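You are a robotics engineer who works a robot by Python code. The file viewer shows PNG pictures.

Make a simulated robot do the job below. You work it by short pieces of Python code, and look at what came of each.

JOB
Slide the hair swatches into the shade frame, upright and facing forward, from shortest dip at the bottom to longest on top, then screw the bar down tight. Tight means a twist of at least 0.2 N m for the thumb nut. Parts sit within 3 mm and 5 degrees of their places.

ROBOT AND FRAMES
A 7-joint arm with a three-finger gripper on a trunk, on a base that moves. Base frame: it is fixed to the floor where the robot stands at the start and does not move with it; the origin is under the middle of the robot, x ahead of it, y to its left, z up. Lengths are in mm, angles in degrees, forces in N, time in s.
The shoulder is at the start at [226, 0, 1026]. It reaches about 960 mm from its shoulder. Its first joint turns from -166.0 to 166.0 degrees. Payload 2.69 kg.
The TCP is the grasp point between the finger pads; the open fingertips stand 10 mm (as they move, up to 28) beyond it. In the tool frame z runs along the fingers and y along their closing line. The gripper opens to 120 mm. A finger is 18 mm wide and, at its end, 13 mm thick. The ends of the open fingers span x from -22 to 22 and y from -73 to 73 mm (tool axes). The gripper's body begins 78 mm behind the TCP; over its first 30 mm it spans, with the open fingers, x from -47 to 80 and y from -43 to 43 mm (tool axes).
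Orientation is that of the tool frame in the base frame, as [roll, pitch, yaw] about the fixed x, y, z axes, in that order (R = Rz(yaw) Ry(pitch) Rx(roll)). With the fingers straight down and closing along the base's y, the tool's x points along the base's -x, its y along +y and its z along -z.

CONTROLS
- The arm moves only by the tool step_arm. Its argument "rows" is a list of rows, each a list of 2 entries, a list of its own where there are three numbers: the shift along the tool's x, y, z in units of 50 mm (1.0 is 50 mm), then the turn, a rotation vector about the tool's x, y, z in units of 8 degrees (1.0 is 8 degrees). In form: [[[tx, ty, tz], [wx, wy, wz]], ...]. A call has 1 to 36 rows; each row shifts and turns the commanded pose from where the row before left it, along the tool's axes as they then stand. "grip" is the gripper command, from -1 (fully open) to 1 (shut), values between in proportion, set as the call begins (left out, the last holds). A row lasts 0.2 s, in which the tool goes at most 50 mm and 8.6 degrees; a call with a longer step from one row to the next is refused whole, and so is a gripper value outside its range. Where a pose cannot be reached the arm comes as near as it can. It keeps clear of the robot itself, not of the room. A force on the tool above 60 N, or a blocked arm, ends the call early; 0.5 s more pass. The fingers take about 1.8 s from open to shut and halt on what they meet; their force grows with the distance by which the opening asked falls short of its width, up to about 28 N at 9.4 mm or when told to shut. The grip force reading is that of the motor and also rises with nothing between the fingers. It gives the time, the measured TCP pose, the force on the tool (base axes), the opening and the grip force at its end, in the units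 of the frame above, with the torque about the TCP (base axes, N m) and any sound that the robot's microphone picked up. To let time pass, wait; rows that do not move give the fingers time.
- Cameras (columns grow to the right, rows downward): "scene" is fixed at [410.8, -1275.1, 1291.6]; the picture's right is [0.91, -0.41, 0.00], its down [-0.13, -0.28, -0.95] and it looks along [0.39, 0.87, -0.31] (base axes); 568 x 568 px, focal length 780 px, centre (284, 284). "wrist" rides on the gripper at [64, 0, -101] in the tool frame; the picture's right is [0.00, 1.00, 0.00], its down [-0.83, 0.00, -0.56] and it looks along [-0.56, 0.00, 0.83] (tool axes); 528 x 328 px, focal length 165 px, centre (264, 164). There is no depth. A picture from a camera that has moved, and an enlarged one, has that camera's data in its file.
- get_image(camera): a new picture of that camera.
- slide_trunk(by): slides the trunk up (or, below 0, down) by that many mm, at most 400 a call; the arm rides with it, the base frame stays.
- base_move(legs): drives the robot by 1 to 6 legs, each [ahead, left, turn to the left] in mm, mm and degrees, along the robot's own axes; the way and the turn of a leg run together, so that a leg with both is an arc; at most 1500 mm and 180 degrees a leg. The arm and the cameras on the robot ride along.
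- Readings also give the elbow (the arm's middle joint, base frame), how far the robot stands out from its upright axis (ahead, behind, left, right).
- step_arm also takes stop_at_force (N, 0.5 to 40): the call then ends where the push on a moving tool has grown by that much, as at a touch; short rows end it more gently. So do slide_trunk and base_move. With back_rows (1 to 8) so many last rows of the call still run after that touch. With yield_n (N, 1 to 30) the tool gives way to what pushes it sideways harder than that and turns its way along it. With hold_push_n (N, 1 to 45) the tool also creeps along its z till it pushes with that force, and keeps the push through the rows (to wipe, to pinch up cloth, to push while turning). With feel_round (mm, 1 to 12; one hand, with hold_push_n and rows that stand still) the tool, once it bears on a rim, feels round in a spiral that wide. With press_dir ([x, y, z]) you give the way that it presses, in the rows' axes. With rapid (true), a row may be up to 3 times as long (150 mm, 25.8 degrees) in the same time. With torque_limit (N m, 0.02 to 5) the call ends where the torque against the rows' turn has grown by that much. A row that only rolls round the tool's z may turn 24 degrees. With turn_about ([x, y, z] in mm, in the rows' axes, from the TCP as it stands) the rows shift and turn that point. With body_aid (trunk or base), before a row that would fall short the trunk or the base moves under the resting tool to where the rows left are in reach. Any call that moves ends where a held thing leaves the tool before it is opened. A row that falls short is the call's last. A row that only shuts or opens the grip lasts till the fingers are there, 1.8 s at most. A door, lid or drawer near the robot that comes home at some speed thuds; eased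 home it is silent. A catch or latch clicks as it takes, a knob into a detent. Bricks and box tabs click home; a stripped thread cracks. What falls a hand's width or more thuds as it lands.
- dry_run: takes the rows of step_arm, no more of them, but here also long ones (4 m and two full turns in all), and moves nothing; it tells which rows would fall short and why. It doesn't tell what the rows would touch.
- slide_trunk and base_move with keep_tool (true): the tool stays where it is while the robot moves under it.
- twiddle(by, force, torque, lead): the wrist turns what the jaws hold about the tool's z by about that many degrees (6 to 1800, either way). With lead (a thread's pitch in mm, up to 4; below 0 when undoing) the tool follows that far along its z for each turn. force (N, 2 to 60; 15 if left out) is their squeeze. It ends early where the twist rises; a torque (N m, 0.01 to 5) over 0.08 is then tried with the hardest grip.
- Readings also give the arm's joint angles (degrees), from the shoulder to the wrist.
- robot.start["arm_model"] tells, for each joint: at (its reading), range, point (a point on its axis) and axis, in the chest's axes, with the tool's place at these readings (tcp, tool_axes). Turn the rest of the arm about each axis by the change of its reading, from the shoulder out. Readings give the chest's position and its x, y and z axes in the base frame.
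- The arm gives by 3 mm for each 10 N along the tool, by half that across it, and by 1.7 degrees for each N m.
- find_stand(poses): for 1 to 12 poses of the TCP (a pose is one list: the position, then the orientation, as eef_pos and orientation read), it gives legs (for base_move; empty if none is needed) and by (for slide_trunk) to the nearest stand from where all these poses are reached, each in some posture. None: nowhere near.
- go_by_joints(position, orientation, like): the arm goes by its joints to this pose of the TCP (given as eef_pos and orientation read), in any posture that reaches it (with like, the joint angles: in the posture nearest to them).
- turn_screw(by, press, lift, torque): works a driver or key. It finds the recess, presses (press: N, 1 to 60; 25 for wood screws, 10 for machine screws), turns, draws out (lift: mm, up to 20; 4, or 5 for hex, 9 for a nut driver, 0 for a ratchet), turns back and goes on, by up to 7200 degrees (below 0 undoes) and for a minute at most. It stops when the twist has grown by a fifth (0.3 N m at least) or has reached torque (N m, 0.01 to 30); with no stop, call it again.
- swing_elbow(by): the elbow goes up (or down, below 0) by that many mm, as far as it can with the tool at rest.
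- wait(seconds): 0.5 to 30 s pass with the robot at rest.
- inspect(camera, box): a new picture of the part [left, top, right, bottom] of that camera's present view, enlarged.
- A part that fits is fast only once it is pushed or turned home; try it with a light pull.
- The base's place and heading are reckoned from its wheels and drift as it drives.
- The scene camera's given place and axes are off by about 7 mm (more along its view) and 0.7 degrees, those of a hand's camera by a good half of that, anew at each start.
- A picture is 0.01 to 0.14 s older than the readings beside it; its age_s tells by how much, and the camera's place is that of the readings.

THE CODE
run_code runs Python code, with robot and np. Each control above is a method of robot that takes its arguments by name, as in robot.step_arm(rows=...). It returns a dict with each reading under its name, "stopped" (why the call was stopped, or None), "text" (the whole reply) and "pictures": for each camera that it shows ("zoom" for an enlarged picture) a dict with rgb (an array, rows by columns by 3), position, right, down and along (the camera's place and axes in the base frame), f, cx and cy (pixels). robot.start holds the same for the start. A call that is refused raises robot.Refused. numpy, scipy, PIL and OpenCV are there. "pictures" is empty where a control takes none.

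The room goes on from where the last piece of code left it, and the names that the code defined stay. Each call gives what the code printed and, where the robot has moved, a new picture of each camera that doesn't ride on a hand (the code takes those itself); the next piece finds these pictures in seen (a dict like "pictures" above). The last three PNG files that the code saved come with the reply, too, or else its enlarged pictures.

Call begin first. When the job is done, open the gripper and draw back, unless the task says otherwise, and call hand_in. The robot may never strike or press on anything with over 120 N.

Request:
begin()

```text
The code runs in /workdir/runs/start0.
time: 0.0
eef_pos: [453.6, 220.1, 1027.3]
orientation: [180.0, 0.0, -180.0]
contact_force: [-0.3, -1.0, -0.6]
moment: [0.0, 0.02, -0.02]
grip_width: 119.9
finger_force: 0.1
joint angles: [17.3, 97.9, -52.3, 125.1, 120.5, -114.6, 117.2]
elbow: [571.9, -76.7, 1099.2]
trunk travel left (down, up): [-603.0, 10.0]
robot x, y, heading: [-2.5, -2.0, 0.0]
stands out: [645.0, 306.0, 306.0, 306.0]
chest position: [126.4, -0.4, 1024.7]
chest axes: [[1.0, 0.0, 0.0], [0.0, 1.0, 0.0], [0.0, 0.0, 1.0]]
at 0 s; pictures: scene
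```

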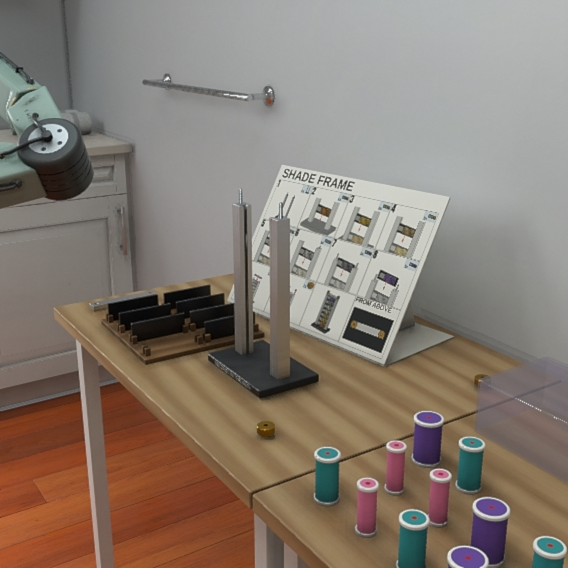

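```python
from PIL import Image
print(robot.start.keys())
print(robot.start['arm_model'])
def save(p,name):
    Image.fromarray(p['rgb']).save(name)
r=robot.inspect(camera='scene',box=[220,150,460,380]); save(r['pictures']['zoom'],'a.png')
print(r['text'])
r=robot.inspect(camera='scene',box=[80,240,280,400]); save(r['pictures']['zoom'],'b.png')
r=robot.get_image(camera='wrist'); save(r['pictures']['wrist'],'c.png')
print({k:v for k,v in r['pictures']['wrist'].items() if k!='rgb'})
```

```text
dict_keys(['stopped', 'text', 'time', 'eef_pos', 'orientation', 'contact_force', 'moment', 'grip_width', 'finger_force', 'joint angles', 'elbow', 'trunk travel left (down, up)', 'robot x, y, heading', 'stands out', 'chest position', 'chest axes', 'pictures', 'arm_model'])
{'at': [17.3, 97.88, -52.25, 125.06, 120.45, -114.63, 117.22], 'range': [[-164.0, 164.0], [-66.0, 124.0], [-147.0, 147.0], [2.0, 147.0], [-164.0, 164.0], [-115.0, 115.0], [-172.0, 172.0]], 'point': [[100.0, 0.0, 100.0], [100.0, 0.0, 0.0], [202.1, -31.8, 14.8], [445.9, -78.5, 70.7], [428.4, 21.8, 135.1], [326.5, 219.5, 237.3], [326.5, 219.6, 167.3]], 'axis': [[0.0, 0.0, -1.0], [-0.2973, -0.9548, 0.0], [0.9458, -0.2945, 0.1371], [-0.2855, -0.5523, 0.7833], [-0.4164, 0.8076, 0.4177], [0.8888, 0.4582, 0.0], [-0.0005, 0.001, -1.0]], 'slides': [False, False, False, False, False, False, False], 'tcp': [326.4, 219.7, 1.9], 'tool_axes': [[-1.0, -0.0009, 0.0005], [-0.0009, 1.0, 0.001], [-0.0005, 0.001, -1.0]]}
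2.37 times; it has an f, cx and cy of its own
{'position': array([ 387.7,  219.6, 1129.5]), 'right': array([-5.6e-03,  1.0e+00,  5.0e-04]), 'down': array([0.8303, 0.0044, 0.5573]), 'along': array([ 0.5573,  0.0035, -0.8303]), 'f': 164.6, 'cx': 264.0, 'cy': 164.0, 'age_s': 0.053}
at 0 s; pictures: a.png, b.png, c.png
```

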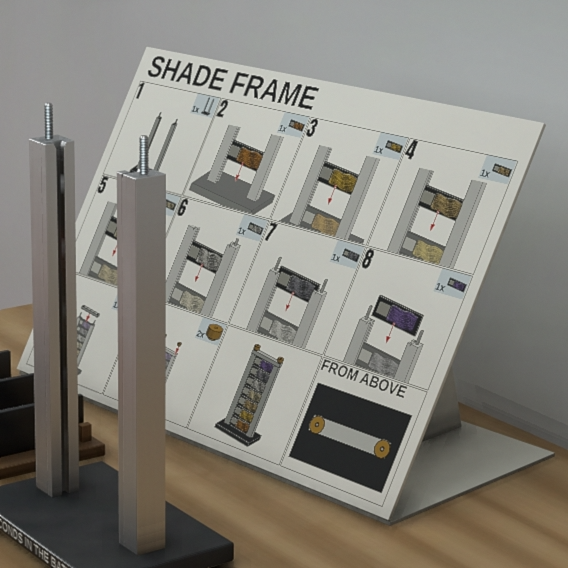

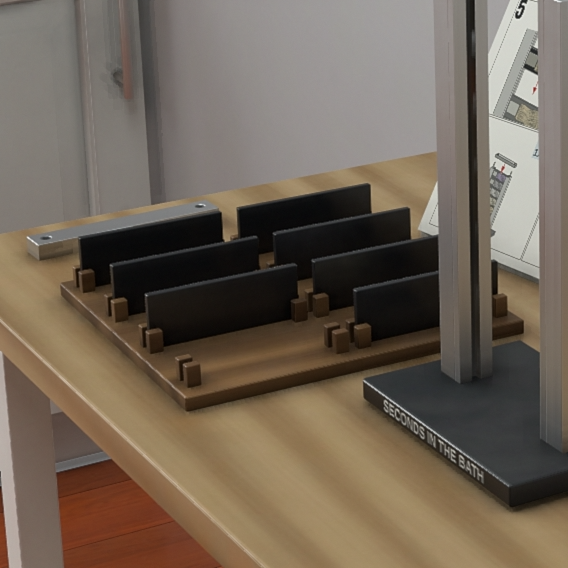

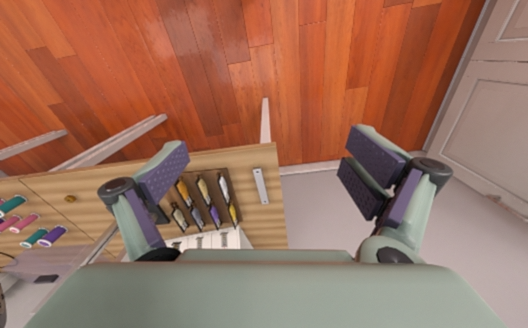

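```python
r=robot.inspect(camera='scene',box=[270,160,370,260]); save(r['pictures']['zoom'],'a.png')
r=robot.inspect(camera='scene',box=[300,260,410,370]); save(r['pictures']['zoom'],'b.png')
r=robot.inspect(camera='wrist',box=[150,150,290,260]); save(r['pictures']['zoom'],'c.png')
```

```text
at 0 s; pictures: a.png, b.png, c.png
```

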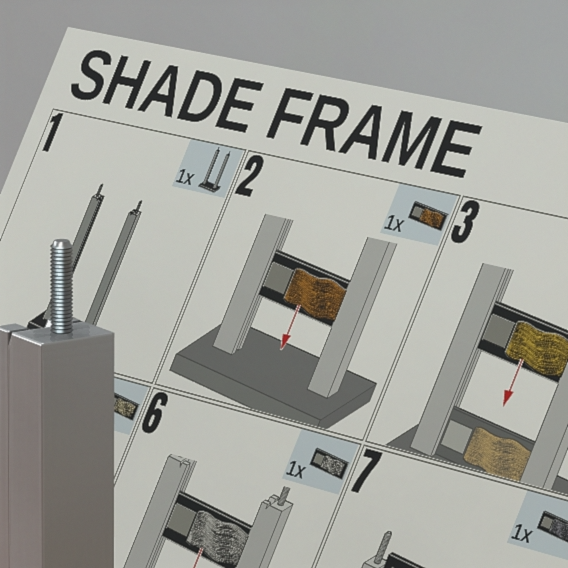

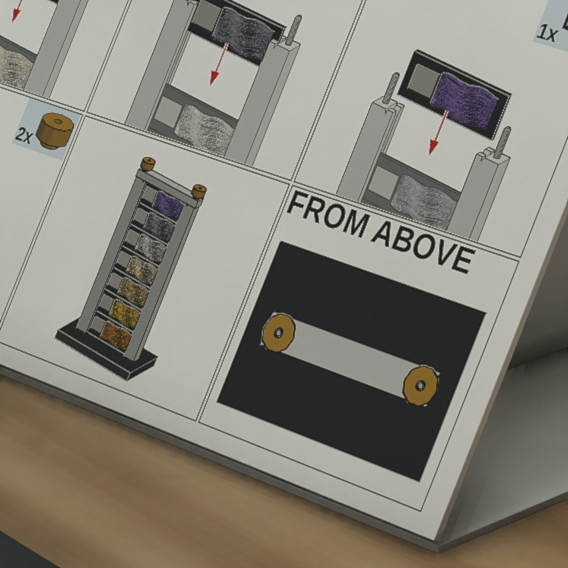

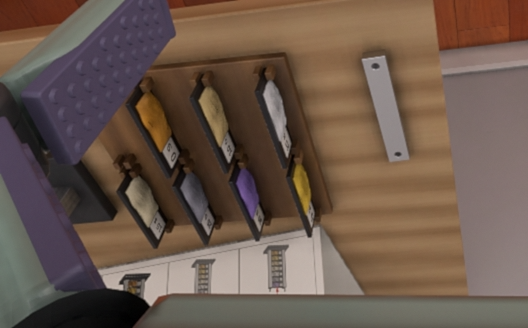

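```python
from scipy.spatial.transform import Rotation as Rot
import cv2
np.set_printoptions(precision=2,suppress=True)
def Rm(o): return Rot.from_euler('xyz',o,degrees=True).as_matrix()
def ray(p,u,v):
    d=np.array(p['along'])+np.array(p['right'])*(u-p['cx'])/p['f']+np.array(p['down'])*(v-p['cy'])/p['f']
    return np.array(p['position'],float),d/np.linalg.norm(d)
def tri(*obs):
    A=np.zeros((3,3));b=np.zeros(3)
    rs=[ray(*o) for o in obs]
    for o,d in rs:
        M=np.eye(3)-np.outer(d,d);A+=M;b+=M@o
    x=np.linalg.solve(A,b)
    return x,[round(float(np.linalg.norm((np.eye(3)-np.outer(d,d))@(x-o))),1) for o,d in rs]
def onz(p,u,v,z):
    o,d=ray(p,u,v);return o+d*(z-o[2])/d[2]
def proj(p,X):
    d=np.array(X,float)-p['position'];z=d@p['along']
    return np.array([p['cx']+p['f']*(d@p['right'])/z,p['cy']+p['f']*(d@p['down'])/z])
S=robot.get_image(camera='scene')['pictures']['scene']
W0=robot.get_image(camera='wrist')['pictures']['wrist']
Zb=robot.inspect(camera='scene',box=[80,240,280,400])['pictures']['zoom']
Zw=r['pictures']['zoom']
print(Zb['rgb'].shape,Zb['f'],Zb['cx'],Zb['cy'])
print(tri((Zb,46,238),(Zw,376,66)))
print(tri((Zb,201,206),(Zw,398,154)))
print(tri((S,266,428),(W0,70,199)))
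```

```text
(568, 568, 3) 2216.0 579.4 181.8
(array([658.15, 204.28, 776.53]), [5.8, 5.8])
(array([773.71, 225.37, 776.08]), [7.0, 7.0])
(array([ 774.48, -385.23,  766.67]), [6.7, 6.7])
at 0 s; pictures: 010_zoom.png
```

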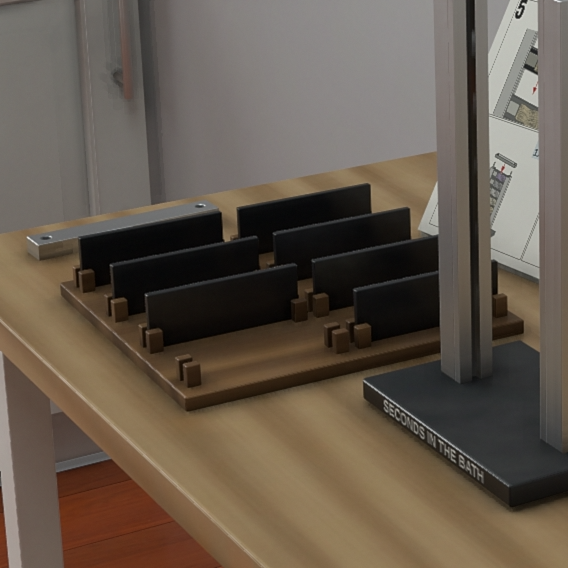

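```python
zt=762
for n,(u,v) in dict(tabFL=(55,308),tabFR=(252,492),nut1=(266,434),nut2=(480,383),boardR=(386,364),boardL=(228,303),stand=(454,337),baseFR=(260,397),baseBR=(318,380),baseFL=(209,360),rackFR=(146,364),rackFL=(102,322),rackBR=(264,337),spool=(327,500),spoolP=(428,460),tabB=(560,375)).items():
    print(n,onz(S,u,v,zt))
p1=onz(S,244,352,zt+14);p2=onz(S,281,376,zt+14);print(p1,p2)
for p,(u,v) in ((p1,(241,204)),(p1,(240,188)),(p2,(280,218)),(p2,(280,203))):
    o,d=ray(S,u,v);t=((p[:2]-o[:2])@d[:2])/(d[:2]@d[:2]);print(o+t*d)
r=robot.inspect(camera='scene',box=[430,330,568,468]); save(r['pictures']['zoom'],'a.png')
r=robot.inspect(camera='scene',box=[225,390,305,470]); save(r['pictures']['zoom'],'b.png')
r=robot.inspect(camera='scene',box=[215,170,305,260]); save(r['pictures']['zoom'],'c.png')
```

```text
tabFL [590.86 264.67 762.  ]
tabFR [ 708.68 -509.99  762.  ]
nut1 [ 779.34 -385.02  762.  ]
nut2 [1152.62 -370.85  762.  ]
boardR [1055.19 -246.27  762.  ]
boardL [919.62 151.77 762.  ]
stand [1231.54 -191.83  762.  ]
baseFR [ 815.35 -275.34  762.  ]
baseBR [ 923.15 -256.57  762.  ]
baseFL [ 789.8  -109.95  762.  ]
rackFR [688.02 -83.   762.  ]
rackFL [661.13 146.3  762.  ]
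rackBR [915.17 -51.15 762.  ]
spool [ 783.83 -561.94  762.  ]
spoolP [ 945.05 -534.05  762.  ]
tabB [1289.99 -398.82  762.  ]
[ 844.77 -132.68  776.  ] [ 862.99 -246.55  776.  ]
[ 844.08 -132.42 1030.64]
[ 843.01 -132.01 1056.38]
[ 861.93 -246.09 1030.32]
[ 861.97 -246.1  1052.79]
at 0 s; pictures: a.png, b.png, c.png
```

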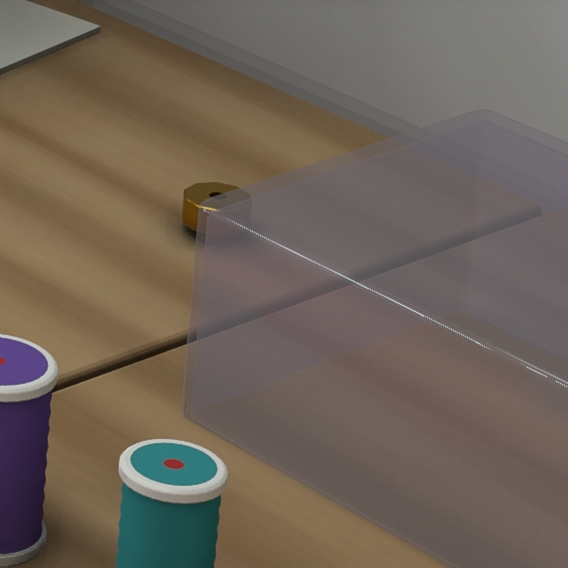

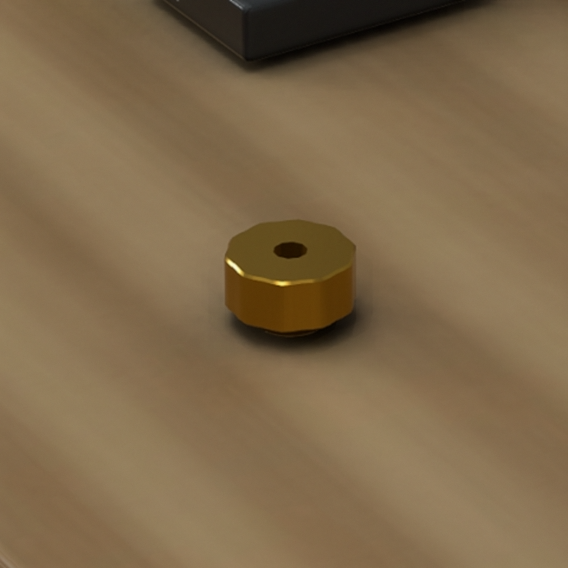

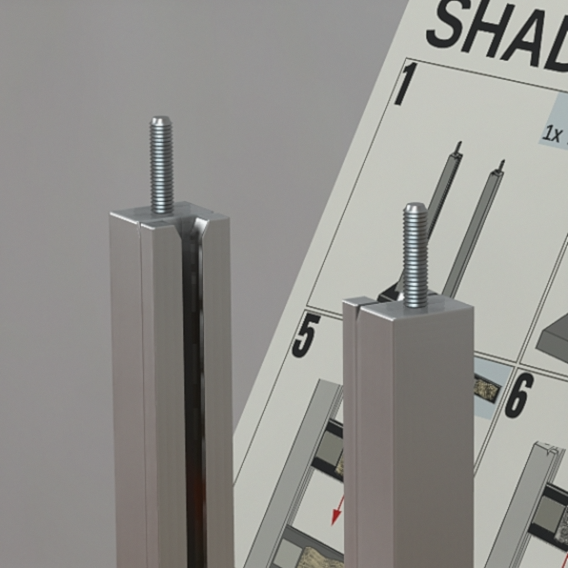

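```python
from scipy.optimize import least_squares
AM=robot.start['arm_model']
q_at=np.array(AM['at']);PT=np.array(AM['point']);AX=np.array(AM['axis']);AX/=np.linalg.norm(AX,axis=1)[:,None];RG=np.array(AM['range'])
T_ax=np.array(AM['tool_axes']).T
def fk(q):
    R=np.eye(3);t=np.zeros(3);pts=[]
    for i in range(7):
        pts.append(R@PT[i]+t)
        Ri=Rot.from_rotvec(AX[i]*np.radians(q[i]-q_at[i])).as_matrix()
        t=R@(PT[i]-Ri@PT[i])+t;R=R@Ri
    return R@np.array(AM['tcp'])+t,R@T_ax,np.array(pts)
def Rz(a): return Rot.from_euler('z',a,degrees=True).as_matrix()
def Rdown(yaw): return Rm([180,0,180+yaw])   # yaw 0: camera on the robot's side
def ik(p,R,chest,head,q0,w=0.0):
    Rc=Rz(head);pl=Rc.T@(np.array(p)-chest);Rl=Rc.T@R
    mid=RG.mean(1);half=(RG[:,1]-RG[:,0])/2
    def f(q):
        a,b,pts=fk(q)
        return np.r_[a-pl,300*Rot.from_matrix(b@Rl.T).as_rotvec(),0.3*((q-mid)/half)**4, 0.002*(pts[3][2]-200)]
    s=least_squares(f,np.clip(q0,RG[:,0]+1,RG[:,1]-1),bounds=(RG[:,0],RG[:,1]))
    a,b,pts=fk(s.x)
    return s.x,np.linalg.norm(s.fun[:6]),(Rc@pts[3]+chest)
q=q_at
for base in ([150,-100],[200,-170],[100,-150]):
    head=8.7;chest=np.r_[np.array(base)+(Rz(head)@[129,0,0])[:2],1025]
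    print('base',base)
    for n,p,yaw in (('rackFL',[720,120,815],8.7),('rackBR',[860,-40,815],8.7),('rackup',[760,20,1100],8.7),('frame hi',[853,-189,1110],98.7),('frame lo',[853,-189,980],98.7),('frame hi b',[853,-189,1110],-81.3),('bar',[716,215,790],8.7),('nut1',[779,-385,790],8.7)):
        qq,e,el=ik(p,Rdown(yaw),chest,head,q_at)
        print(n,qq.round(0),round(e,1),el.round(0))
```

```text
base [150, -100]
rackFL [ 42. 112. -97. 126. 104. -71.  79.] 0.0 [ 674. -223. 1156.]
rackBR [  57.  112. -103.  107.  108.  -72.   44.] 0.0 [ 625. -296. 1151.]
rackup [  57.  117.  -61.  104.  125. -108.   59.] 0.0 [ 607. -280. 1203.]
frame hi [  71.  118.  -71.   83.  117. -110.  -69.] 0.0 [ 550. -327. 1204.]
frame lo [ 76. 113. -82.  97. 114. -95. -66.] 0.0 [ 535. -355. 1172.]
frame hi b [  71.  118.  -71.   83.  117. -110.  111.] 0.0 [ 550. -327. 1205.]
bar [  24.  112. -104.  116.  105.  -68.   86.] 0.0 [ 710. -124. 1151.]
nut1 [  94.  111. -109.  101.  109.  -69.   -0.] 0.0 [ 438. -401. 1145.]
base [200, -170]
rackFL [ 30. 112. -97. 126. 104. -71.  92.] 0.0 [ 751. -224. 1157.]
rackBR [  53.  112. -101.  115.  106.  -72.   58.] 0.0 [ 693. -343. 1154.]
rackup [  48.  117.  -58.  108.  127. -108.   74.] 0.0 [ 689. -309. 1203.]
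frame hi [  72.  118.  -64.   96.  122. -110.  -54.] 0.0 [ 595. -400. 1205.]
frame lo [ 76. 113. -76. 110. 117. -94. -53.] 0.0 [ 582. -425. 1175.]
frame hi b [  72.  118.  -64.   96.  122. -110.  125.] 0.0 [ 594. -400. 1207.]
bar [  12.  112. -105.  113.  105.  -68.   95.] 0.0 [ 765. -121. 1150.]
nut1 [ 100.  112. -104.  118.  104.  -68.   12.] 0.0 [ 452. -473. 1152.]
base [100, -150]
rackFL [  32.  112. -101.  112.  107.  -72.   75.] 0.0 [ 648. -219. 1153.]
rackBR [  45.  111. -107.   95.  111.  -73.   43.] 0.0 [ 618. -292. 1146.]
rackup [  45.  117.  -67.   92.  120. -109.   58.] 0.0 [ 599. -275. 1202.]
frame hi [  59.  118.  -75.   73.  114. -111.  -67.] 0.0 [ 553. -333. 1203.]
frame lo [ 64. 113. -85.  89. 113. -95. -64.] 0.0 [ 541. -367. 1171.]
frame hi b [  59.  118.  -75.   73.  115. -111.  112.] 0.0 [ 553. -333. 1204.]
bar [  16.  111. -109.  101.  109.  -69.   79.] 0.0 [ 667. -123. 1145.]
nut1 [  85.  111. -110.   98.  110.  -69.    6.] 0.0 [ 441. -437. 1144.]
at 0 s; pictures: none, as the robot has not moved
```

```python
ST={'r':robot.start}
def upd(r,show=True):
    ST['r']=r
    if show: print('t',r['time'],'p',r['eef_pos'],'o',r['orientation'],'F',r['contact_force'],'M',r['moment'],'w',r['grip_width'],'ff',r['finger_force'],'el',r['elbow'],'stop',r['stopped'])
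    ex=[l for l in r['text'].split('\n') if l and l.split(':')[0] not in ('time','eef_pos','orientation','contact_force','moment','grip_width','finger_force','joint angles','elbow','trunk travel left (down, up)','robot x, y, heading','stands out','chest position','chest axes')]
    if ex: print('   ',ex)
    return r
def cur(): return np.array(ST['r']['eef_pos'],float),Rm(ST['r']['orientation'])
def mkrows(p0,R0,p1,R1,step=30,ast=6):
    rv=Rot.from_matrix(R0.T@R1).as_rotvec()
    n=int(max(1,np.ceil(np.linalg.norm(p1-p0)/step),np.ceil(np.degrees(np.linalg.norm(rv))/ast)))
    rows=[];R=R0.copy();dR=Rot.from_rotvec(rv/n).as_matrix()
    for i in range(n):
        rows.append([list(map(float,R.T@(p1-p0)/n/50)),list(map(float,np.degrees(rv/n)/8))]);R=R@dR
    return rows
ZR=[[0,0,0],[0,0,0]]
def goto(p=None,R=None,step=30,ast=6,show=True,**kw):
    p0,R0=cur()
    p=p0 if p is None else np.array(p,float);R=R0 if R is None else R
    rows=mkrows(p0,R0,p,R,step,ast)
    while rows:
        r=robot.step_arm(rows=rows[:36],**kw);rows=rows[36:]
        upd(r,show and (not rows or r['stopped'] is not None))
        if r['stopped']: print('STOPPED',r['stopped']);break
    return r
def gcmd(w): return float(np.clip(1-2*w/120,-1,1))
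def grip(w,show=True): return upd(robot.step_arm(rows=[ZR],grip=gcmd(w)),show)
def wpic(): return robot.get_image(camera='wrist')['pictures']['wrist']
def zoom(box,cam='wrist',name=None):
    p=robot.inspect(camera=cam,box=[int(b) for b in box])['pictures']['zoom']
    if name: save(p,name)
    return p
r=upd(robot.swing_elbow(by=90));print(r['joint angles'])
r=goto([453,150,1080],Rdown(0));print(r['joint angles'])
r=upd(robot.base_move(legs=[[150,50,0]]));print(r['text'])
W=wpic();save(W,'a.png')
```

```text
t 1.0 p [453.4, 220.1, 1027.1] o [-179.9, -0.1, -179.8] F [-1.0, -0.2, -0.4] M [-0.03, 0.0, 0.01] w 119.9 ff 0.0 el [528.6, -120.8, 1175.6] stop None
[27.2, 112.0, -58.6, 125.0, 126.4, -100.5, 107.4]
t 2.1 p [451.0, 149.1, 1079.9] o [179.7, -0.1, -179.9] F [0.8, 0.2, 0.0] M [-0.03, 0.0, -0.01] w 119.9 ff 0.1 el [506.0, -180.0, 1172.7] stop None
    ["joints allow a turn about the tool's z of: [80.0, -280.0]"]
[37.3, 109.8, -46.4, 125.1, 133.6, -109.4, 103.5]
t 3.7 p [594.6, 200.1, 1077.8] o [179.9, 0.0, -179.9] F [0.4, -0.3, 0.7] M [-0.03, 0.01, -0.02] w 119.9 ff 0.0 el [648.3, -127.9, 1172.0] stop None
time: 3.7
eef_pos: [594.6, 200.1, 1077.8]
orientation: [179.9, 0.0, -179.9]
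contact_force: [0.4, -0.3, 0.7]
moment: [-0.03, 0.01, -0.02]
grip_width: 119.9
finger_force: 0.0
joint angles: [37.2, 109.9, -46.5, 125.0, 133.6, -109.5, 103.6]
elbow: [648.3, -127.9, 1172.0]
trunk travel left (down, up): [-603.0, 11.0]
robot x, y, heading: [142.4, 48.7, 0.0]
stands out: [578.0, 306.0, 306.0, 306.0]
chest position: [268.4, 51.3, 1025.0]
chest axes: [[1.0, 0.0014, -0.0005], [-0.0014, 1.0, -0.0002], [0.0005, 0.0002, 1.0]]
at 4 s; pictures: scene, a.png
```

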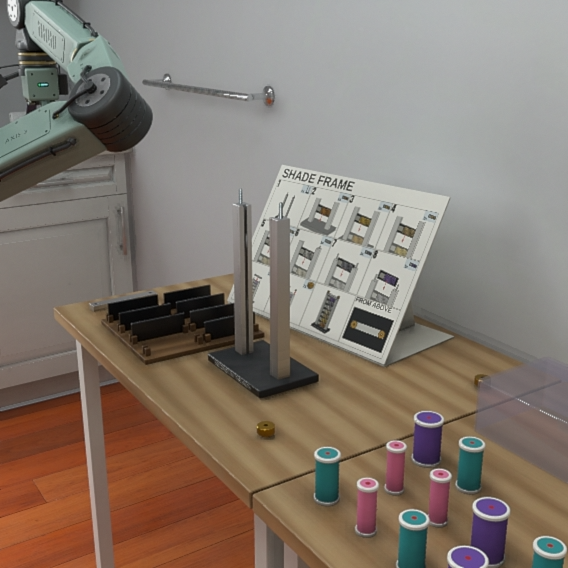

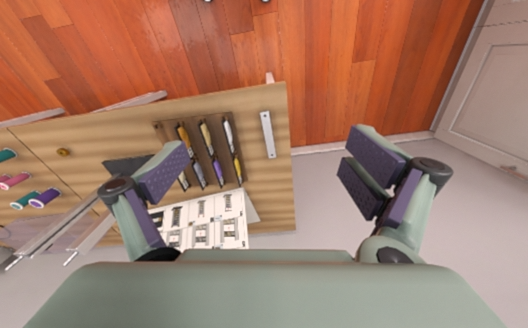

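```python
r=goto([740,200,1000],Rdown(-30));print(r['joint angles'])
WA=wpic()
r=goto([760,170,920],Rdown(-65));print(r['joint angles'])
WB=wpic();save(WB,'a.png')
ZB=zoom([150,90,380,270],name='b.png')
```

```text
t 5.4 p [737.3, 201.2, 1001.6] o [-179.9, -0.2, 150.3] F [0.4, -0.7, -0.9] M [-0.01, 0.03, -0.01] w 119.9 ff 0.1 el [656.6, -138.2, 1136.2] stop None
    ["joints allow a turn about the tool's z of: [70.0, -280.0]"]
[38.8, 105.9, -66.6, 114.1, 114.9, -103.7, 111.6]
t 7.2 p [764.0, 166.9, 919.4] o [-179.9, 0.1, 114.4] F [0.8, 0.9, 0.1] M [0.01, 0.0, 0.02] w 119.9 ff 0.0 el [638.7, -170.7, 1121.6] stop None
    ["joints allow a turn about the tool's z of: [40.0, -310.0]"]
[44.9, 104.5, -78.0, 117.8, 108.4, -93.6, 140.5]
at 7 s; pictures: scene, a.png, b.png
```

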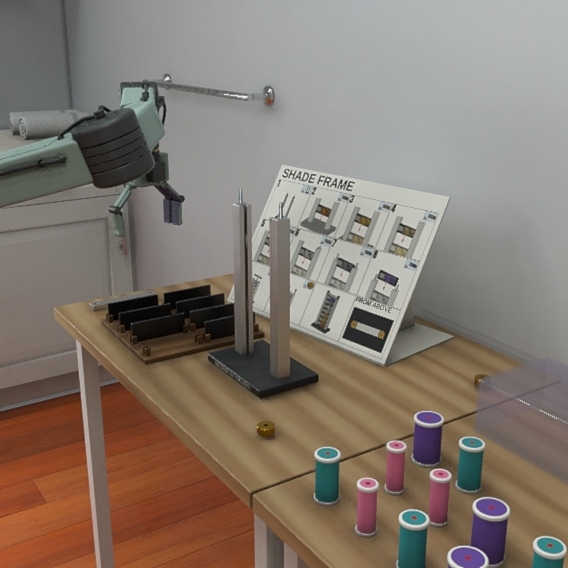

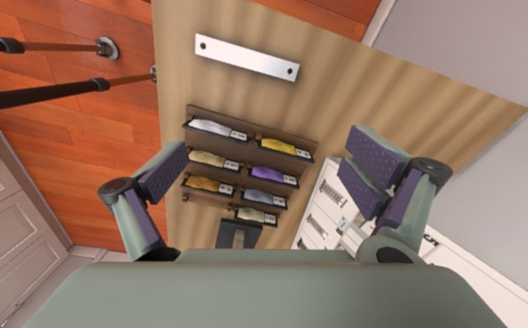

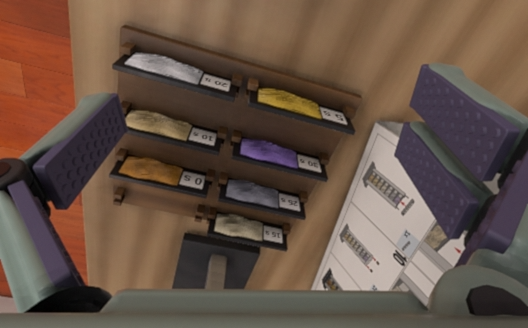

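```python
Z=zoom([195,110,325,235]);Image.fromarray(Z['rgb']).rotate(180).resize((Z['rgb'].shape[1]*2,Z['rgb'].shape[0]*2),Image.LANCZOS).save('a.png');print(Z['rgb'].shape)
ZB2=Z
Z=zoom([0,0,200,124],name='b.png')
save(WA,'c.png')
print(onz(WB,107,48,0),onz(WB,155,73,0))
```

```text
(328, 528, 3)
[  4.12 -86.91   0.  ] [ 234.88 -102.95    0.  ]
at 7 s; pictures: a.png, b.png, c.png
```

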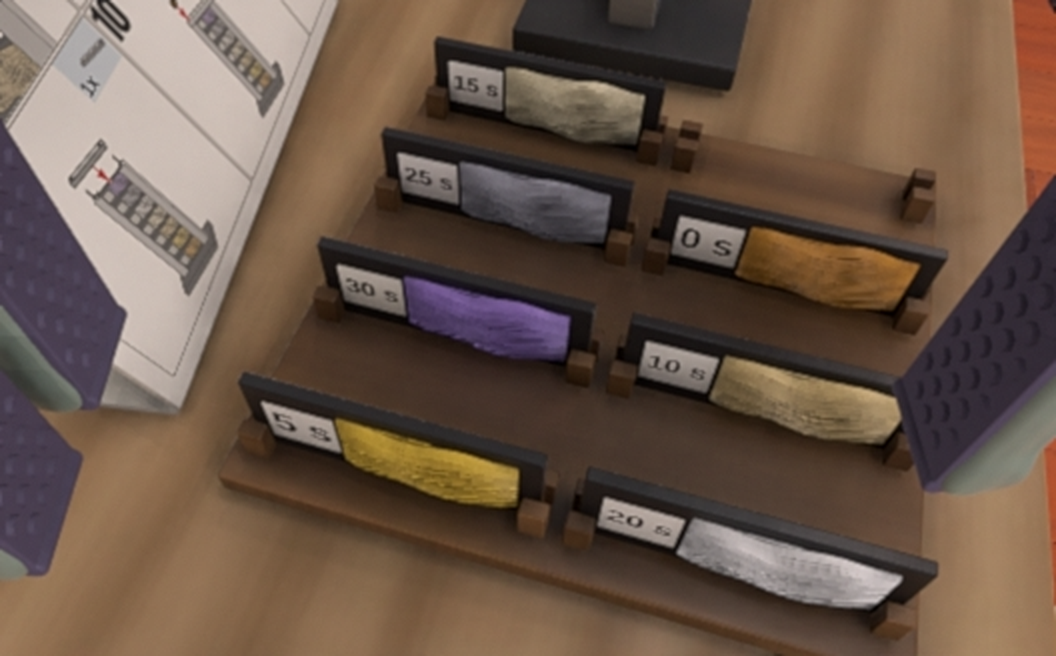

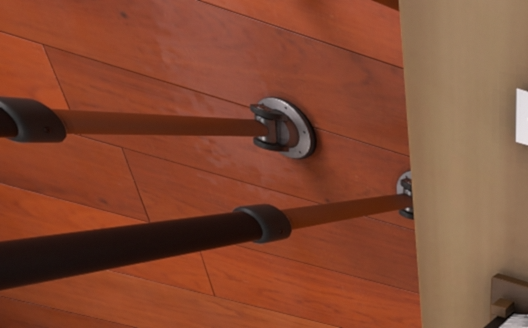

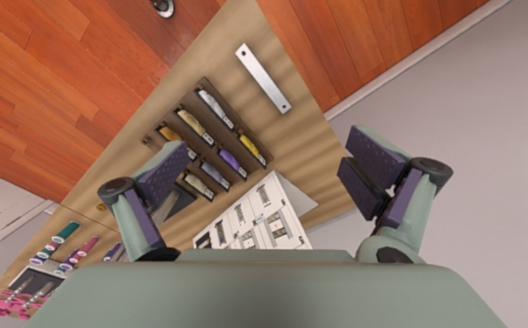

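```python
h1,e=tri((WB,203,46),(WA,245,53));print(h1,e)
h2,e=tri((WB,291,71),(WA,283,108));print(h2,e)
def zat(X,w=88,name=None,W=None):
    W=W or wpic();u,v=proj(W,X);h=w*328/528
    l=int(round(np.clip(u-w/2,0,528-w)));t=int(round(np.clip(v-h/2,0,328-h)))
    p=zoom([l,t,l+w,t+round(h)],name=name);p['tcp']=cur();return p
def sheet(ps,name,cols=2,sc=1):
    ims=[p['rgb'] if isinstance(p,dict) else p for p in ps]
    h=max(i.shape[0] for i in ims);w=max(i.shape[1] for i in ims)
    rows=(len(ims)+cols-1)//cols
    o=np.zeros((rows*h,cols*w,3),np.uint8)
    for k,i in enumerate(ims): o[k//cols*h:k//cols*h+i.shape[0],k%cols*w:k%cols*w+i.shape[1]]=i
    im=Image.fromarray(o)
    if sc!=1: im=im.resize((int(im.width*sc),int(im.height*sc)),Image.LANCZOS)
    im.save(name)
CAL=[]
def shot():
    W=wpic();CAL.append((zat(h1,W=W),zat(h2,W=W),W))
shot()
for p,yaw,tilt in (([715,210,860],-60,0),([690,215,850],0,0),([715,200,860],80,0),([740,215,880],150,0)):
    r=goto(p,Rdown(yaw),show=False);r=goto(p,Rdown(yaw));print(r['joint angles']);shot()
sheet([c[i] for c in CAL for i in (0,1,2)],'a.png',3,0.7)
```

```text
[662.33 203.08 758.28] [2.1, 2.1]
[781.99 222.82 748.27] [1.5, 1.5]
    ["joints allow a turn about the tool's z of: [30.0, -320.0]"]
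t 8.8 p [716.4, 209.7, 860.0] o [179.9, 0.0, 120.2] F [0.3, -0.7, 0.1] M [0.01, -0.01, 0.02] w 119.9 ff 0.0 el [659.3, -149.6, 1102.1] stop None
    ["joints allow a turn about the tool's z of: [30.0, -320.0]"]
[40.1, 101.4, -84.2, 126.6, 102.5, -87.8, 146.7]
    ["joints allow a turn about the tool's z of: [80.0, -260.0]"]
t 11.7 p [689.1, 213.1, 850.9] o [179.8, -0.2, 179.7] F [-0.4, 0.5, 0.3] M [-0.01, 0.0, 0.01] w 119.9 ff 0.1 el [668.6, -147.1, 1066.3] stop None
    ["joints allow a turn about the tool's z of: [80.0, -260.0]"]
[39.4, 96.4, -82.3, 130.7, 100.0, -91.4, 92.2]
    ["joints allow a turn about the tool's z of: [170.0, -180.0]"]
t 15.6 p [715.4, 198.9, 857.9] o [179.7, 0.0, -99.7] F [-0.6, 0.5, -0.2] M [-0.02, -0.05, -0.02] w 119.9 ff 0.0 el [665.9, -154.3, 1040.8] stop None
    ["joints allow a turn about the tool's z of: [170.0, -180.0]"]
[40.4, 89.8, -80.0, 127.6, 96.1, -98.0, 7.4]
    ["joints allow a turn about the tool's z of: [240.0, -100.0]"]
t 19.2 p [738.8, 215.0, 879.4] o [179.8, 0.0, -29.9] F [-0.7, -0.3, -0.5] M [0.0, -0.03, 0.03] w 119.9 ff 0.0 el [680.5, -134.2, 1053.4] stop None
    ["joints allow a turn about the tool's z of: [240.0, -100.0]"]
[36.7, 92.2, -77.8, 121.5, 98.4, -99.4, -64.4]
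at 19 s; pictures: scene, a.png
```

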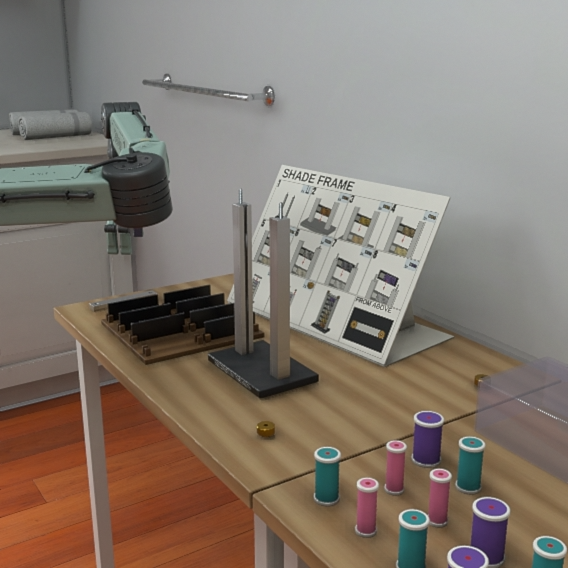

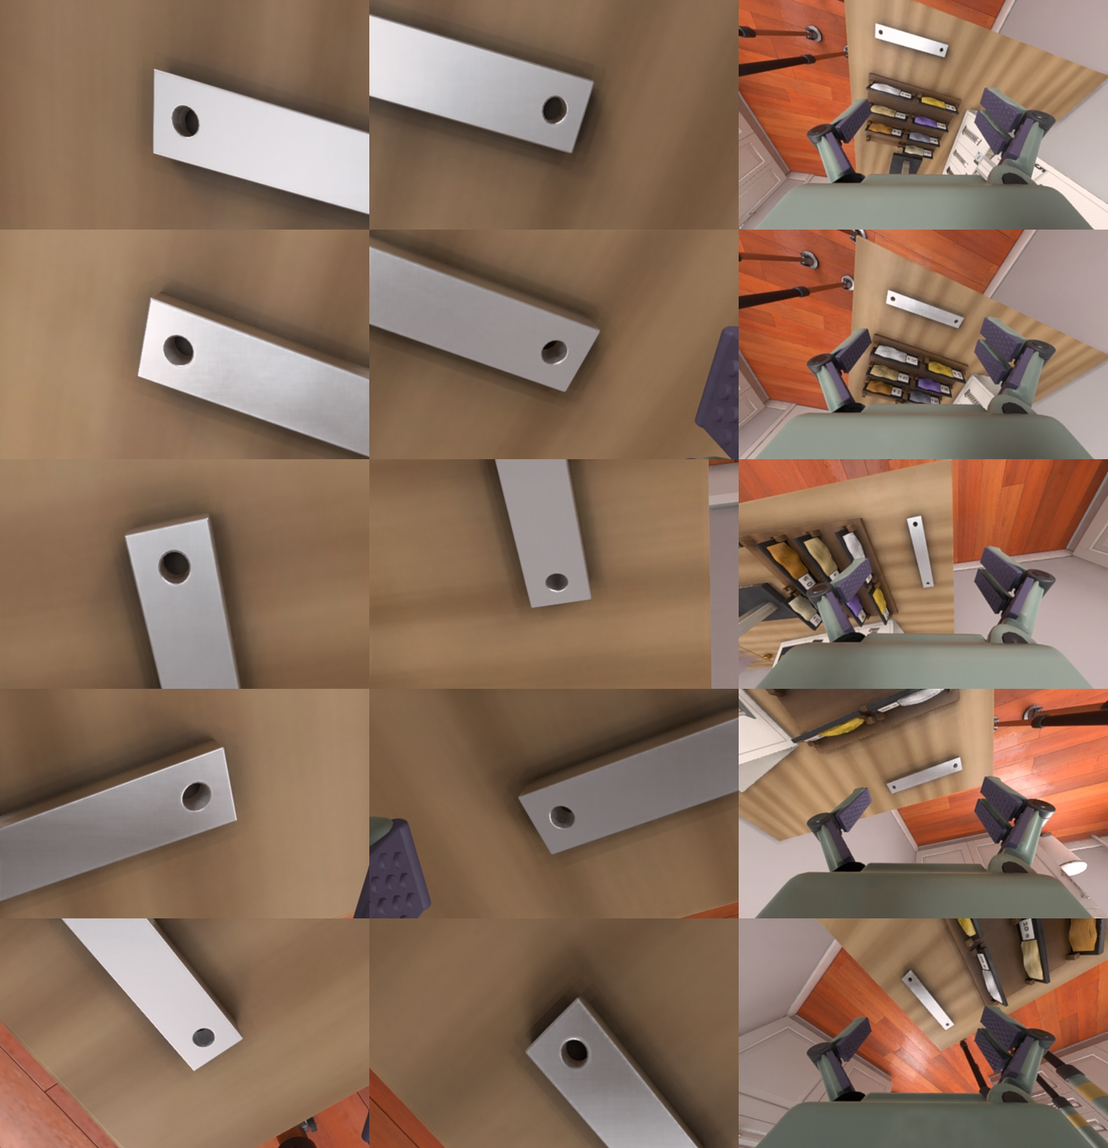

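```python
r=upd(robot.swing_elbow(by=150));print(r['joint angles'])
pix=[((186,121),(554,109)),((178,350),(554,352)),((175,567),(556,582)),((196,796),(562,817)),((203,1037),(574,1052))]
OBS=[]
for k,pp in enumerate(pix):
    for i in (0,1):
        u=pp[i][0]/0.7-528*i;v=pp[i][1]/0.7-328*k
        OBS.append(('h%d'%(i+1),CAL[k][i],u,v))
MC=np.zeros(6)
def cor(p,m=None):
    m=MC if m is None else m
    Rc=np.array([p['right'],p['down'],p['along']],float).T
    U,_,Vt=np.linalg.svd(Rc);Rc=U@Vt
    R2=Rc@Rot.from_rotvec(np.radians(m[3:6])).as_matrix()
    q=dict(p);q['position']=np.array(p['position'])+Rc@m[:3];q['right'],q['down'],q['along']=R2.T
    return q
def bundle(OBS,X0,fixm=False):
    names=sorted(set(o[0] for o in OBS))
    def f(x):
        m=MC if fixm else x[:6];res=[]
        for n,p,u,v in OBS:
            X=x[6+3*names.index(n):][:3];q=cor(p,m)
            res+=list((proj(q,X)-[u,v])/p['f']*np.linalg.norm(X-q['position']))
        return np.r_[res,0.4*x[:3]/3,0.4*x[3:6]/0.3]
    s=least_squares(f,np.r_[MC,np.concatenate([X0[n] for n in names])])
    return s.x[:6],{n:s.x[6+3*i:9+3*i] for i,n in enumerate(names)},s.fun[:-6]
m,X,res=bundle(OBS,{'h1':h1,'h2':h2});print(m,X,res,np.linalg.norm(X['h1']-X['h2']))
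for c in CAL:
    p,R=c[0]['tcp'];print(R.T@(c[0]['position']-p),R.T@c[0]['along'],R.T@c[0]['right'],c[0]['f'],c[0]['cx'],c[0]['cy'])
```

```text
t 20.5 p [738.5, 215.0, 879.2] o [179.7, -0.1, -29.9] F [0.6, -0.2, 0.0] M [-0.01, 0.02, -0.01] w 119.9 ff 0.0 el [640.9, -122.9, 1191.4] stop None
[39.2, 117.2, -91.2, 121.5, 113.1, -75.4, -71.1]
[ 0.15  2.01  0.95  0.34 -0.34 -0.57] {'h1': array([661.3 , 199.49, 761.97]), 'h2': array([776.3 , 221.98, 762.25])} [-0.2  -0.26 -0.51  0.15  0.43  0.52  0.42  0.74 -0.11  0.47  0.14  0.43
  1.13 -0.83  1.27 -1.06 -1.14 -0.09 -1.35  0.02] 117.17247181056048
[  65.25    1.06 -102.42] [-0.56  0.01  0.83] [ 0.01  1.   -0.  ] 981.3 627.8 876.7
[  63.72   -1.15 -100.8 ] [-0.56  0.    0.83] [0. 1. 0.] 981.3 514.5 560.6
[  64.45    0.02 -100.48] [-0.56  0.    0.83] [0.01 1.   0.  ] 981.3 317.7 578.5
[  63.59   -0.18 -103.1 ] [-0.56 -0.    0.83] [0. 1. 0.] 981.3 7.6 477.1
[  63.99    1.51 -101.5 ] [-0.56  0.    0.83] [0.01 1.   0.  ] 981.3 85.1 244.5
at 20 s; pictures: scene
```

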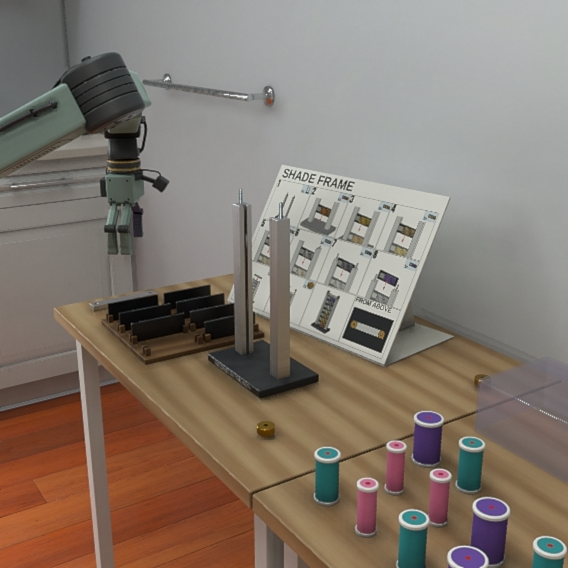

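```python
def chk():
    p,R=cur();W=wpic();print(W['position'],R.T@(W['position']-p),W['along'],W['right'],W['age_s'])
np.set_printoptions(precision=3,suppress=True)
chk();upd(robot.wait(seconds=0.5));chk();upd(robot.wait(seconds=0.5));chk()
r=goto([720,215,860],Rdown(120));chk();chk();upd(robot.wait(seconds=0.5));chk();upd(robot.wait(seconds=0.5));chk()
r=goto([720,215,860],Rdown(120));chk();upd(robot.wait(seconds=0.5));chk()
r=goto([720,215,860],Rdown(120));chk();upd(robot.wait(seconds=0.5));chk()
```

```text
[793.4 182.2 980.7] [  64.12     1.598 -101.381] [-0.485  0.272 -0.831] [-0.493 -0.87   0.003] 0.046
t 21.0 p [738.6, 214.9, 879.3] o [179.8, 0.0, -29.9] F [0.2, 0.1, -0.8] M [0.0, -0.01, -0.03] w 119.9 ff 0.1 el [639.4, -124.2, 1192.1] stop None
    ['mean force: [0.26, 0.09, -0.42]']
[793.5 182.  980.7] [  63.993    1.508 -101.395] [-0.486  0.273 -0.83 ] [-0.493 -0.87   0.002] 0.056
t 21.5 p [738.5, 215.0, 879.2] o [179.8, 0.0, -29.9] F [-0.3, 0.1, -0.7] M [0.05, -0.01, 0.01] w 119.9 ff 0.1 el [639.4, -124.2, 1192.1] stop None
    ['mean force: [0.24, -0.39, 0.07]']
[793.5 182.1 980.7] [  64.08     1.458 -101.496] [-0.486  0.273 -0.83 ] [-0.493 -0.87   0.003] 0.032
t 23.1 p [721.2, 215.1, 859.2] o [-179.7, 0.1, -59.9] F [0.5, 0.1, 0.5] M [0.02, 0.01, -0.01] w 119.9 ff 0.0 el [657.3, -140.2, 1132.8] stop None
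    ["joints allow a turn about the tool's z of: [210.0, -140.0]"]
[752.8 157.5 961.3] [  65.502    1.013 -102.221] [-0.278  0.484 -0.83 ] [-0.862 -0.507 -0.007] 0.055
[752.8 157.5 961.3] [  65.502    1.013 -102.221] [-0.278  0.484 -0.83 ] [-0.862 -0.507 -0.007] 0.055
t 23.6 p [721.3, 215.1, 859.3] o [-179.7, 0.2, -59.6] F [0.3, -0.8, -0.4] M [0.0, -0.04, 0.02] w 119.9 ff 0.0 el [657.3, -140.2, 1132.8] stop None
    ['mean force: [0.0, 0.0, 0.14]']
[752.9 158.5 961.3] [  64.452    0.851 -102.231] [-0.279  0.483 -0.83 ] [-0.861 -0.508 -0.006] 0.031
t 24.1 p [721.3, 215.1, 859.3] o [-179.7, 0.2, -59.6] F [0.0, -1.1, 0.0] M [0.0, 0.0, -0.05] w 119.9 ff 0.1 el [657.3, -140.2, 1132.8] stop None
    ['mean force: [0.03, 0.43, -0.27]']
[752.9 158.5 961.3] [  64.452    0.851 -102.231] [-0.28   0.483 -0.83 ] [-0.861 -0.508 -0.006] 0.041
t 24.5 p [720.0, 215.3, 859.8] o [180.0, 0.0, -60.3] F [0.7, 0.0, -1.4] M [-0.03, 0.02, 0.02] w 119.9 ff 0.1 el [659.7, -139.9, 1138.0] stop None
    ["joints allow a turn about the tool's z of: [210.0, -140.0]"]
[751.1 158.2 961.8] [  65.008    1.276 -102.   ] [-0.277  0.481 -0.832] [-0.866 -0.501 -0.002] 0.054
t 25.0 p [720.0, 215.1, 859.7] o [180.0, 0.0, -60.2] F [0.1, -0.2, 0.5] M [0.03, 0.02, -0.01] w 119.9 ff 0.0 el [659.7, -139.9, 1138.0] stop None
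    ['mean force: [0.04, -0.23, 0.62]']
[751.3 158.1 961.8] [  65.018    1.166 -102.1  ] [-0.277  0.481 -0.832] [-0.865 -0.501 -0.001] 0.031
t 25.3 p [720.1, 215.1, 859.7] o [180.0, 0.0, -60.2] F [0.0, -0.4, 0.3] M [0.03, 0.02, -0.02] w 119.9 ff 0.0 el [659.7, -139.9, 1138.0] stop None
    ["joints allow a turn about the tool's z of: [210.0, -140.0]"]
[751.3 158.1 961.8] [  64.968    1.253 -102.1  ] [-0.277  0.481 -0.832] [-0.865 -0.501 -0.001] 0.054
t 25.8 p [720.0, 215.1, 859.7] o [180.0, 0.0, -60.2] F [-0.6, -0.1, -0.9] M [-0.02, 0.0, 0.01] w 119.9 ff 0.2 el [659.7, -139.9, 1138.0] stop None
    ['mean force: [0.24, -0.13, -0.08]']
[751.3 158.1 961.8] [  65.018    1.166 -102.1  ] [-0.277  0.481 -0.832] [-0.865 -0.501 -0.001] 0.031
at 26 s; pictures: scene
```

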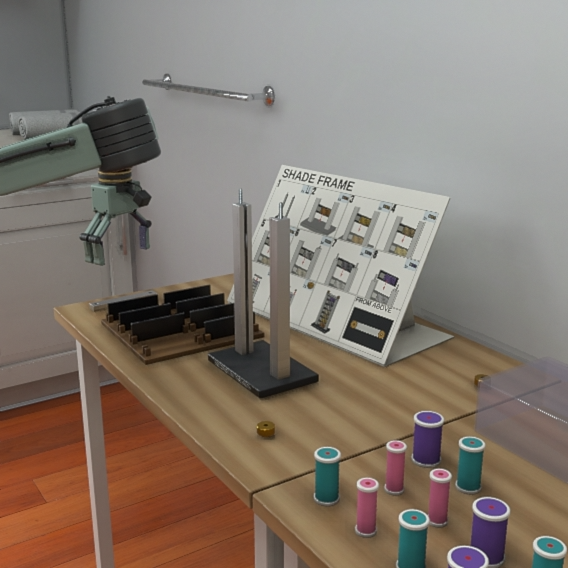

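```python
CAM0=np.array([64.3,0.3,-101.5]);a_=np.radians(33.9)
RC0=np.array([[0,1,0],[-np.cos(a_),0,-np.sin(a_)],[-np.sin(a_),0,np.cos(a_)]]).T
def fromtcp(p,al=1.0):
    t,R=p['tcp'];q=dict(p)
    q['position']=al*(t+R@CAM0)+(1-al)*np.array(p['position']);Rc=al*R@RC0+(1-al)*np.array([p['right'],p['down'],p['along']]).T
    q['right'],q['down'],q['along']=Rc.T
    return q
for al in (0,0.5,1):
    m,X,res=bundle([(n,fromtcp(p,al),u,v) for n,p,u,v in OBS],{'h1':h1,'h2':h2});print(al,m,X,res.std(),np.linalg.norm(X['h1']-X['h2']))
for c in CAL:
    p,R=c[0]['tcp'];Rc=np.array([c[0]['right'],c[0]['down'],c[0]['along']]).T
    print(np.degrees(Rot.from_matrix(RC0.T@R.T@Rc).as_rotvec()))
```

```text
0 [ 0.151  2.005  0.948  0.339 -0.344 -0.574] {'h1': array([661.305, 199.486, 761.972]), 'h2': array([776.297, 221.984, 762.245])} 0.7009461867513167 117.17247181056048
0.5 [-0.533  1.869  1.175  0.475 -0.25  -0.261] {'h1': array([660.969, 199.835, 760.039]), 'h2': array([776.872, 221.721, 760.39 ])} 0.391389084030836 117.95156774676502
1 [-1.221  1.952  1.191  0.628 -0.157  0.051] {'h1': array([660.642, 200.193, 758.404]), 'h2': array([777.44 , 221.452, 758.825])} 0.4533430877881218 118.71742239257355
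[ 0.143  0.294 -0.331]
[ 0.153  0.066 -0.226]
[-0.065  0.123 -0.342]
[ 0.061 -0.017 -0.355]
[ 0.065  0.18  -0.335]
at 26 s; pictures: none, as the robot has not moved
```

```python
np.set_printoptions(precision=2,suppress=True)
OBS=[(n,fromtcp(p,0.5),u,v) for n,p,u,v in OBS]
MC,XS,res=bundle(OBS,{'h1':h1,'h2':h2})
def upd(r,show=True):
    ST['r']=r
    if show: print('t',r['time'],'p',r['eef_pos'],'o',r['orientation'],'F',r['contact_force'],'M',r['moment'],'w',r['grip_width'],'ff',r['finger_force'],'el',r['elbow'],'stop',r['stopped'])
    ex=[l for l in r['text'].split('\n') if l and not l.startswith('joints allow') and l.split(':')[0] not in ('time','eef_pos','orientation','contact_force','moment','grip_width','finger_force','joint angles','elbow','trunk travel left (down, up)','robot x, y, heading','stands out','chest position','chest axes')]
    ex=[l for l in ex if show or not l.startswith('mean force')]
    if ex: print('   ',ex)
    return r
def rest(show=False): return upd(robot.wait(seconds=0.5),show)
def wpic():
    p=robot.get_image(camera='wrist')['pictures']['wrist'];p['tcp']=cur();return fromtcp(p,0.5)
def zoom(box,cam='wrist',name=None):
    p=robot.inspect(camera=cam,box=[int(b) for b in box])['pictures']['zoom']
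    if name: save(p,name)
    if cam=='wrist': p['tcp']=cur();p=fromtcp(p,0.5)
    return p
def zat(X,w=88,name=None,W=None):
    W=W or wpic();u,v=proj(cor(W),X);h=w*328/528
    l=int(round(np.clip(u-w/2,0,528-w)));t=int(round(np.clip(v-h/2,0,328-h)))
    return zoom([l,t,l+w,t+round(h)],name=name)
def elbow_up(zmin=1170):
    if ST['r']['elbow'][2]<zmin: upd(robot.swing_elbow(by=1205-ST['r']['elbow'][2]),False)
def go(p,R,show=True,**kw):
    r=goto(p,R,show=False,**kw)
    if r['stopped']: return upd(r)
    r=goto(p,R,show=False);return rest(show)
goto([720,150,1000],Rdown(60));elbow_up()
goto([720,0,1100],Rdown(10));elbow_up()
s1=np.array([843,-132,1045.]);s2=np.array([862,-246,1045.])
FR=[]
def fshot():
    W=wpic();FR.append((zat(s1,W=W),zat(s2,W=W),W))
r=go([790,-190,1090],Rdown(10));print(r['joint angles']);fshot()
sheet([c[i] for c in FR for i in (0,1,2)],'a.png',2)
```

```text
t 28.3 p [715.7, 150.6, 1000.7] o [-179.8, 0.0, -120.0] F [0.2, -0.3, 0.1] M [-0.03, 0.0, 0.0] w 119.9 ff 0.0 el [598.1, -186.6, 1172.7] stop None
t 30.5 p [725.3, 0.4, 1100.7] o [179.8, -0.2, -170.1] F [-0.8, 0.4, 0.3] M [0.02, 0.01, -0.01] w 119.9 ff 0.0 el [491.3, -238.7, 1199.7] stop None
t 33.5 p [791.1, -190.9, 1090.1] o [-179.9, 0.0, -170.0] F [-0.2, 0.1, 0.1] M [-0.01, -0.02, 0.02] w 119.9 ff 0.2 el [473.9, -263.6, 1171.0] stop None
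    ['mean force: [-0.06, 0.02, 0.0]']
[77.6, 111.4, -66.0, 86.9, 111.9, -113.4, 8.6]
at 34 s; pictures: scene, a.png
```

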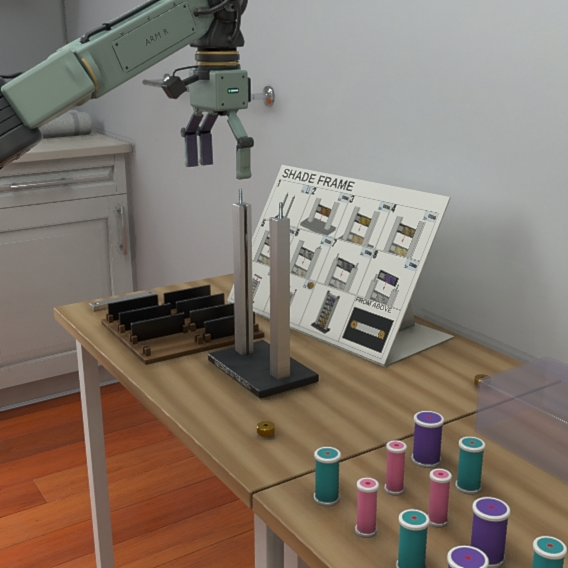

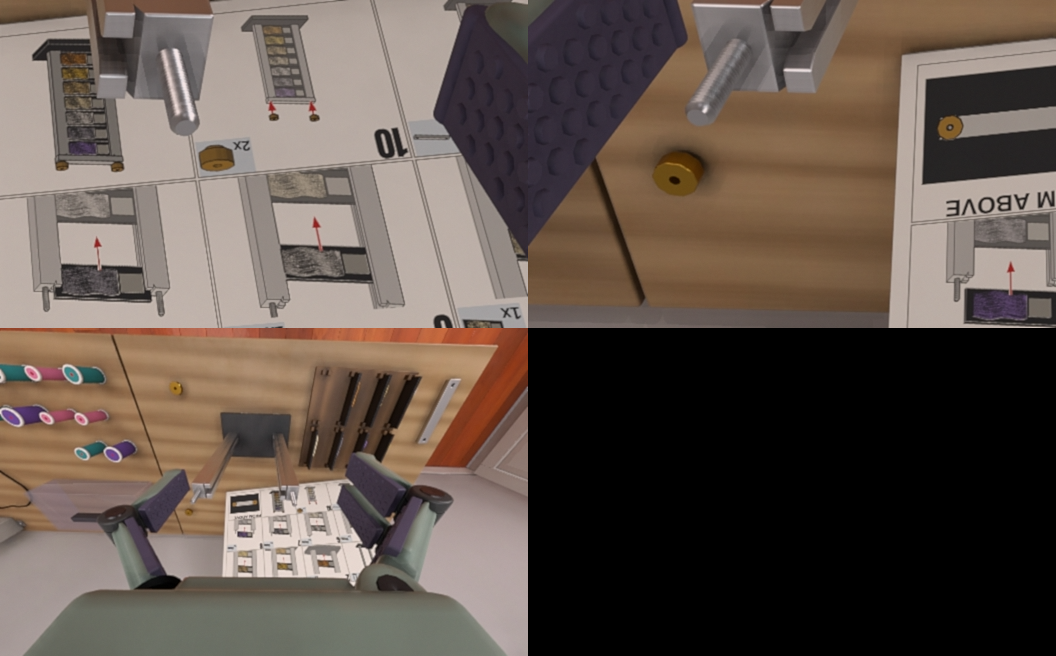

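```python
Sz=zoom([215,170,305,260],'scene')
print(tri((cor(FR[0][0]),186,126),(Sz,161,119)),tri((cor(FR[0][1]),172,115),(Sz,415,205)))
s1=tri((cor(FR[0][0]),186,126),(Sz,161,119))[0]-[0,0,15];s2=tri((cor(FR[0][1]),172,115),(Sz,415,205))[0]-[0,0,15]
elbow_up(1190)
r=go([860,-190,1090],Rdown(10));fshot()
r=go([855,-190,1090],Rdown(100));print(r['joint angles']);fshot()
r=go([855,-130,1090],Rdown(100));print(r['joint angles']);fshot()
sheet([c[i] for c in FR[1:] for i in (0,1)],'a.png',2)
sheet([c[2] for c in FR[1:]],'b.png',2)
```

```text
(array([ 832.2 , -153.8 , 1057.66]), [3.7, 3.7]) (array([ 852.62, -261.45, 1053.96]), [4.8, 4.8])
    ['out of reach, approached as far as the arm can: row 1']
t 36.8 p [860.5, -189.6, 1090.8] o [-179.9, 0.0, -170.0] F [0.7, 0.5, -0.1] M [-0.02, -0.03, 0.0] w 119.9 ff 0.0 el [530.1, -231.5, 1185.6] stop None
    ['mean force: [0.02, 0.04, -0.13]']
t 41.4 p [855.6, -189.8, 1090.0] o [-180.0, 0.0, -80.0] F [-0.1, -0.8, -0.9] M [-0.01, 0.0, 0.0] w 119.9 ff 0.1 el [529.7, -237.1, 1168.9] stop None
    ['mean force: [-0.02, -0.17, 0.09]']
[66.3, 111.5, -70.1, 73.3, 106.6, -114.2, -85.5]
t 43.4 p [854.7, -130.8, 1091.7] o [-180.0, 0.0, -80.0] F [-0.4, -0.2, 0.0] M [0.02, -0.03, 0.01] w 119.9 ff 0.0 el [543.7, -229.4, 1171.7] stop None
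    ['mean force: [-0.23, 0.17, -0.1]']
[64.0, 111.8, -68.7, 79.3, 109.2, -113.7, -76.4]
at 43 s; pictures: scene, a.png, b.png
```

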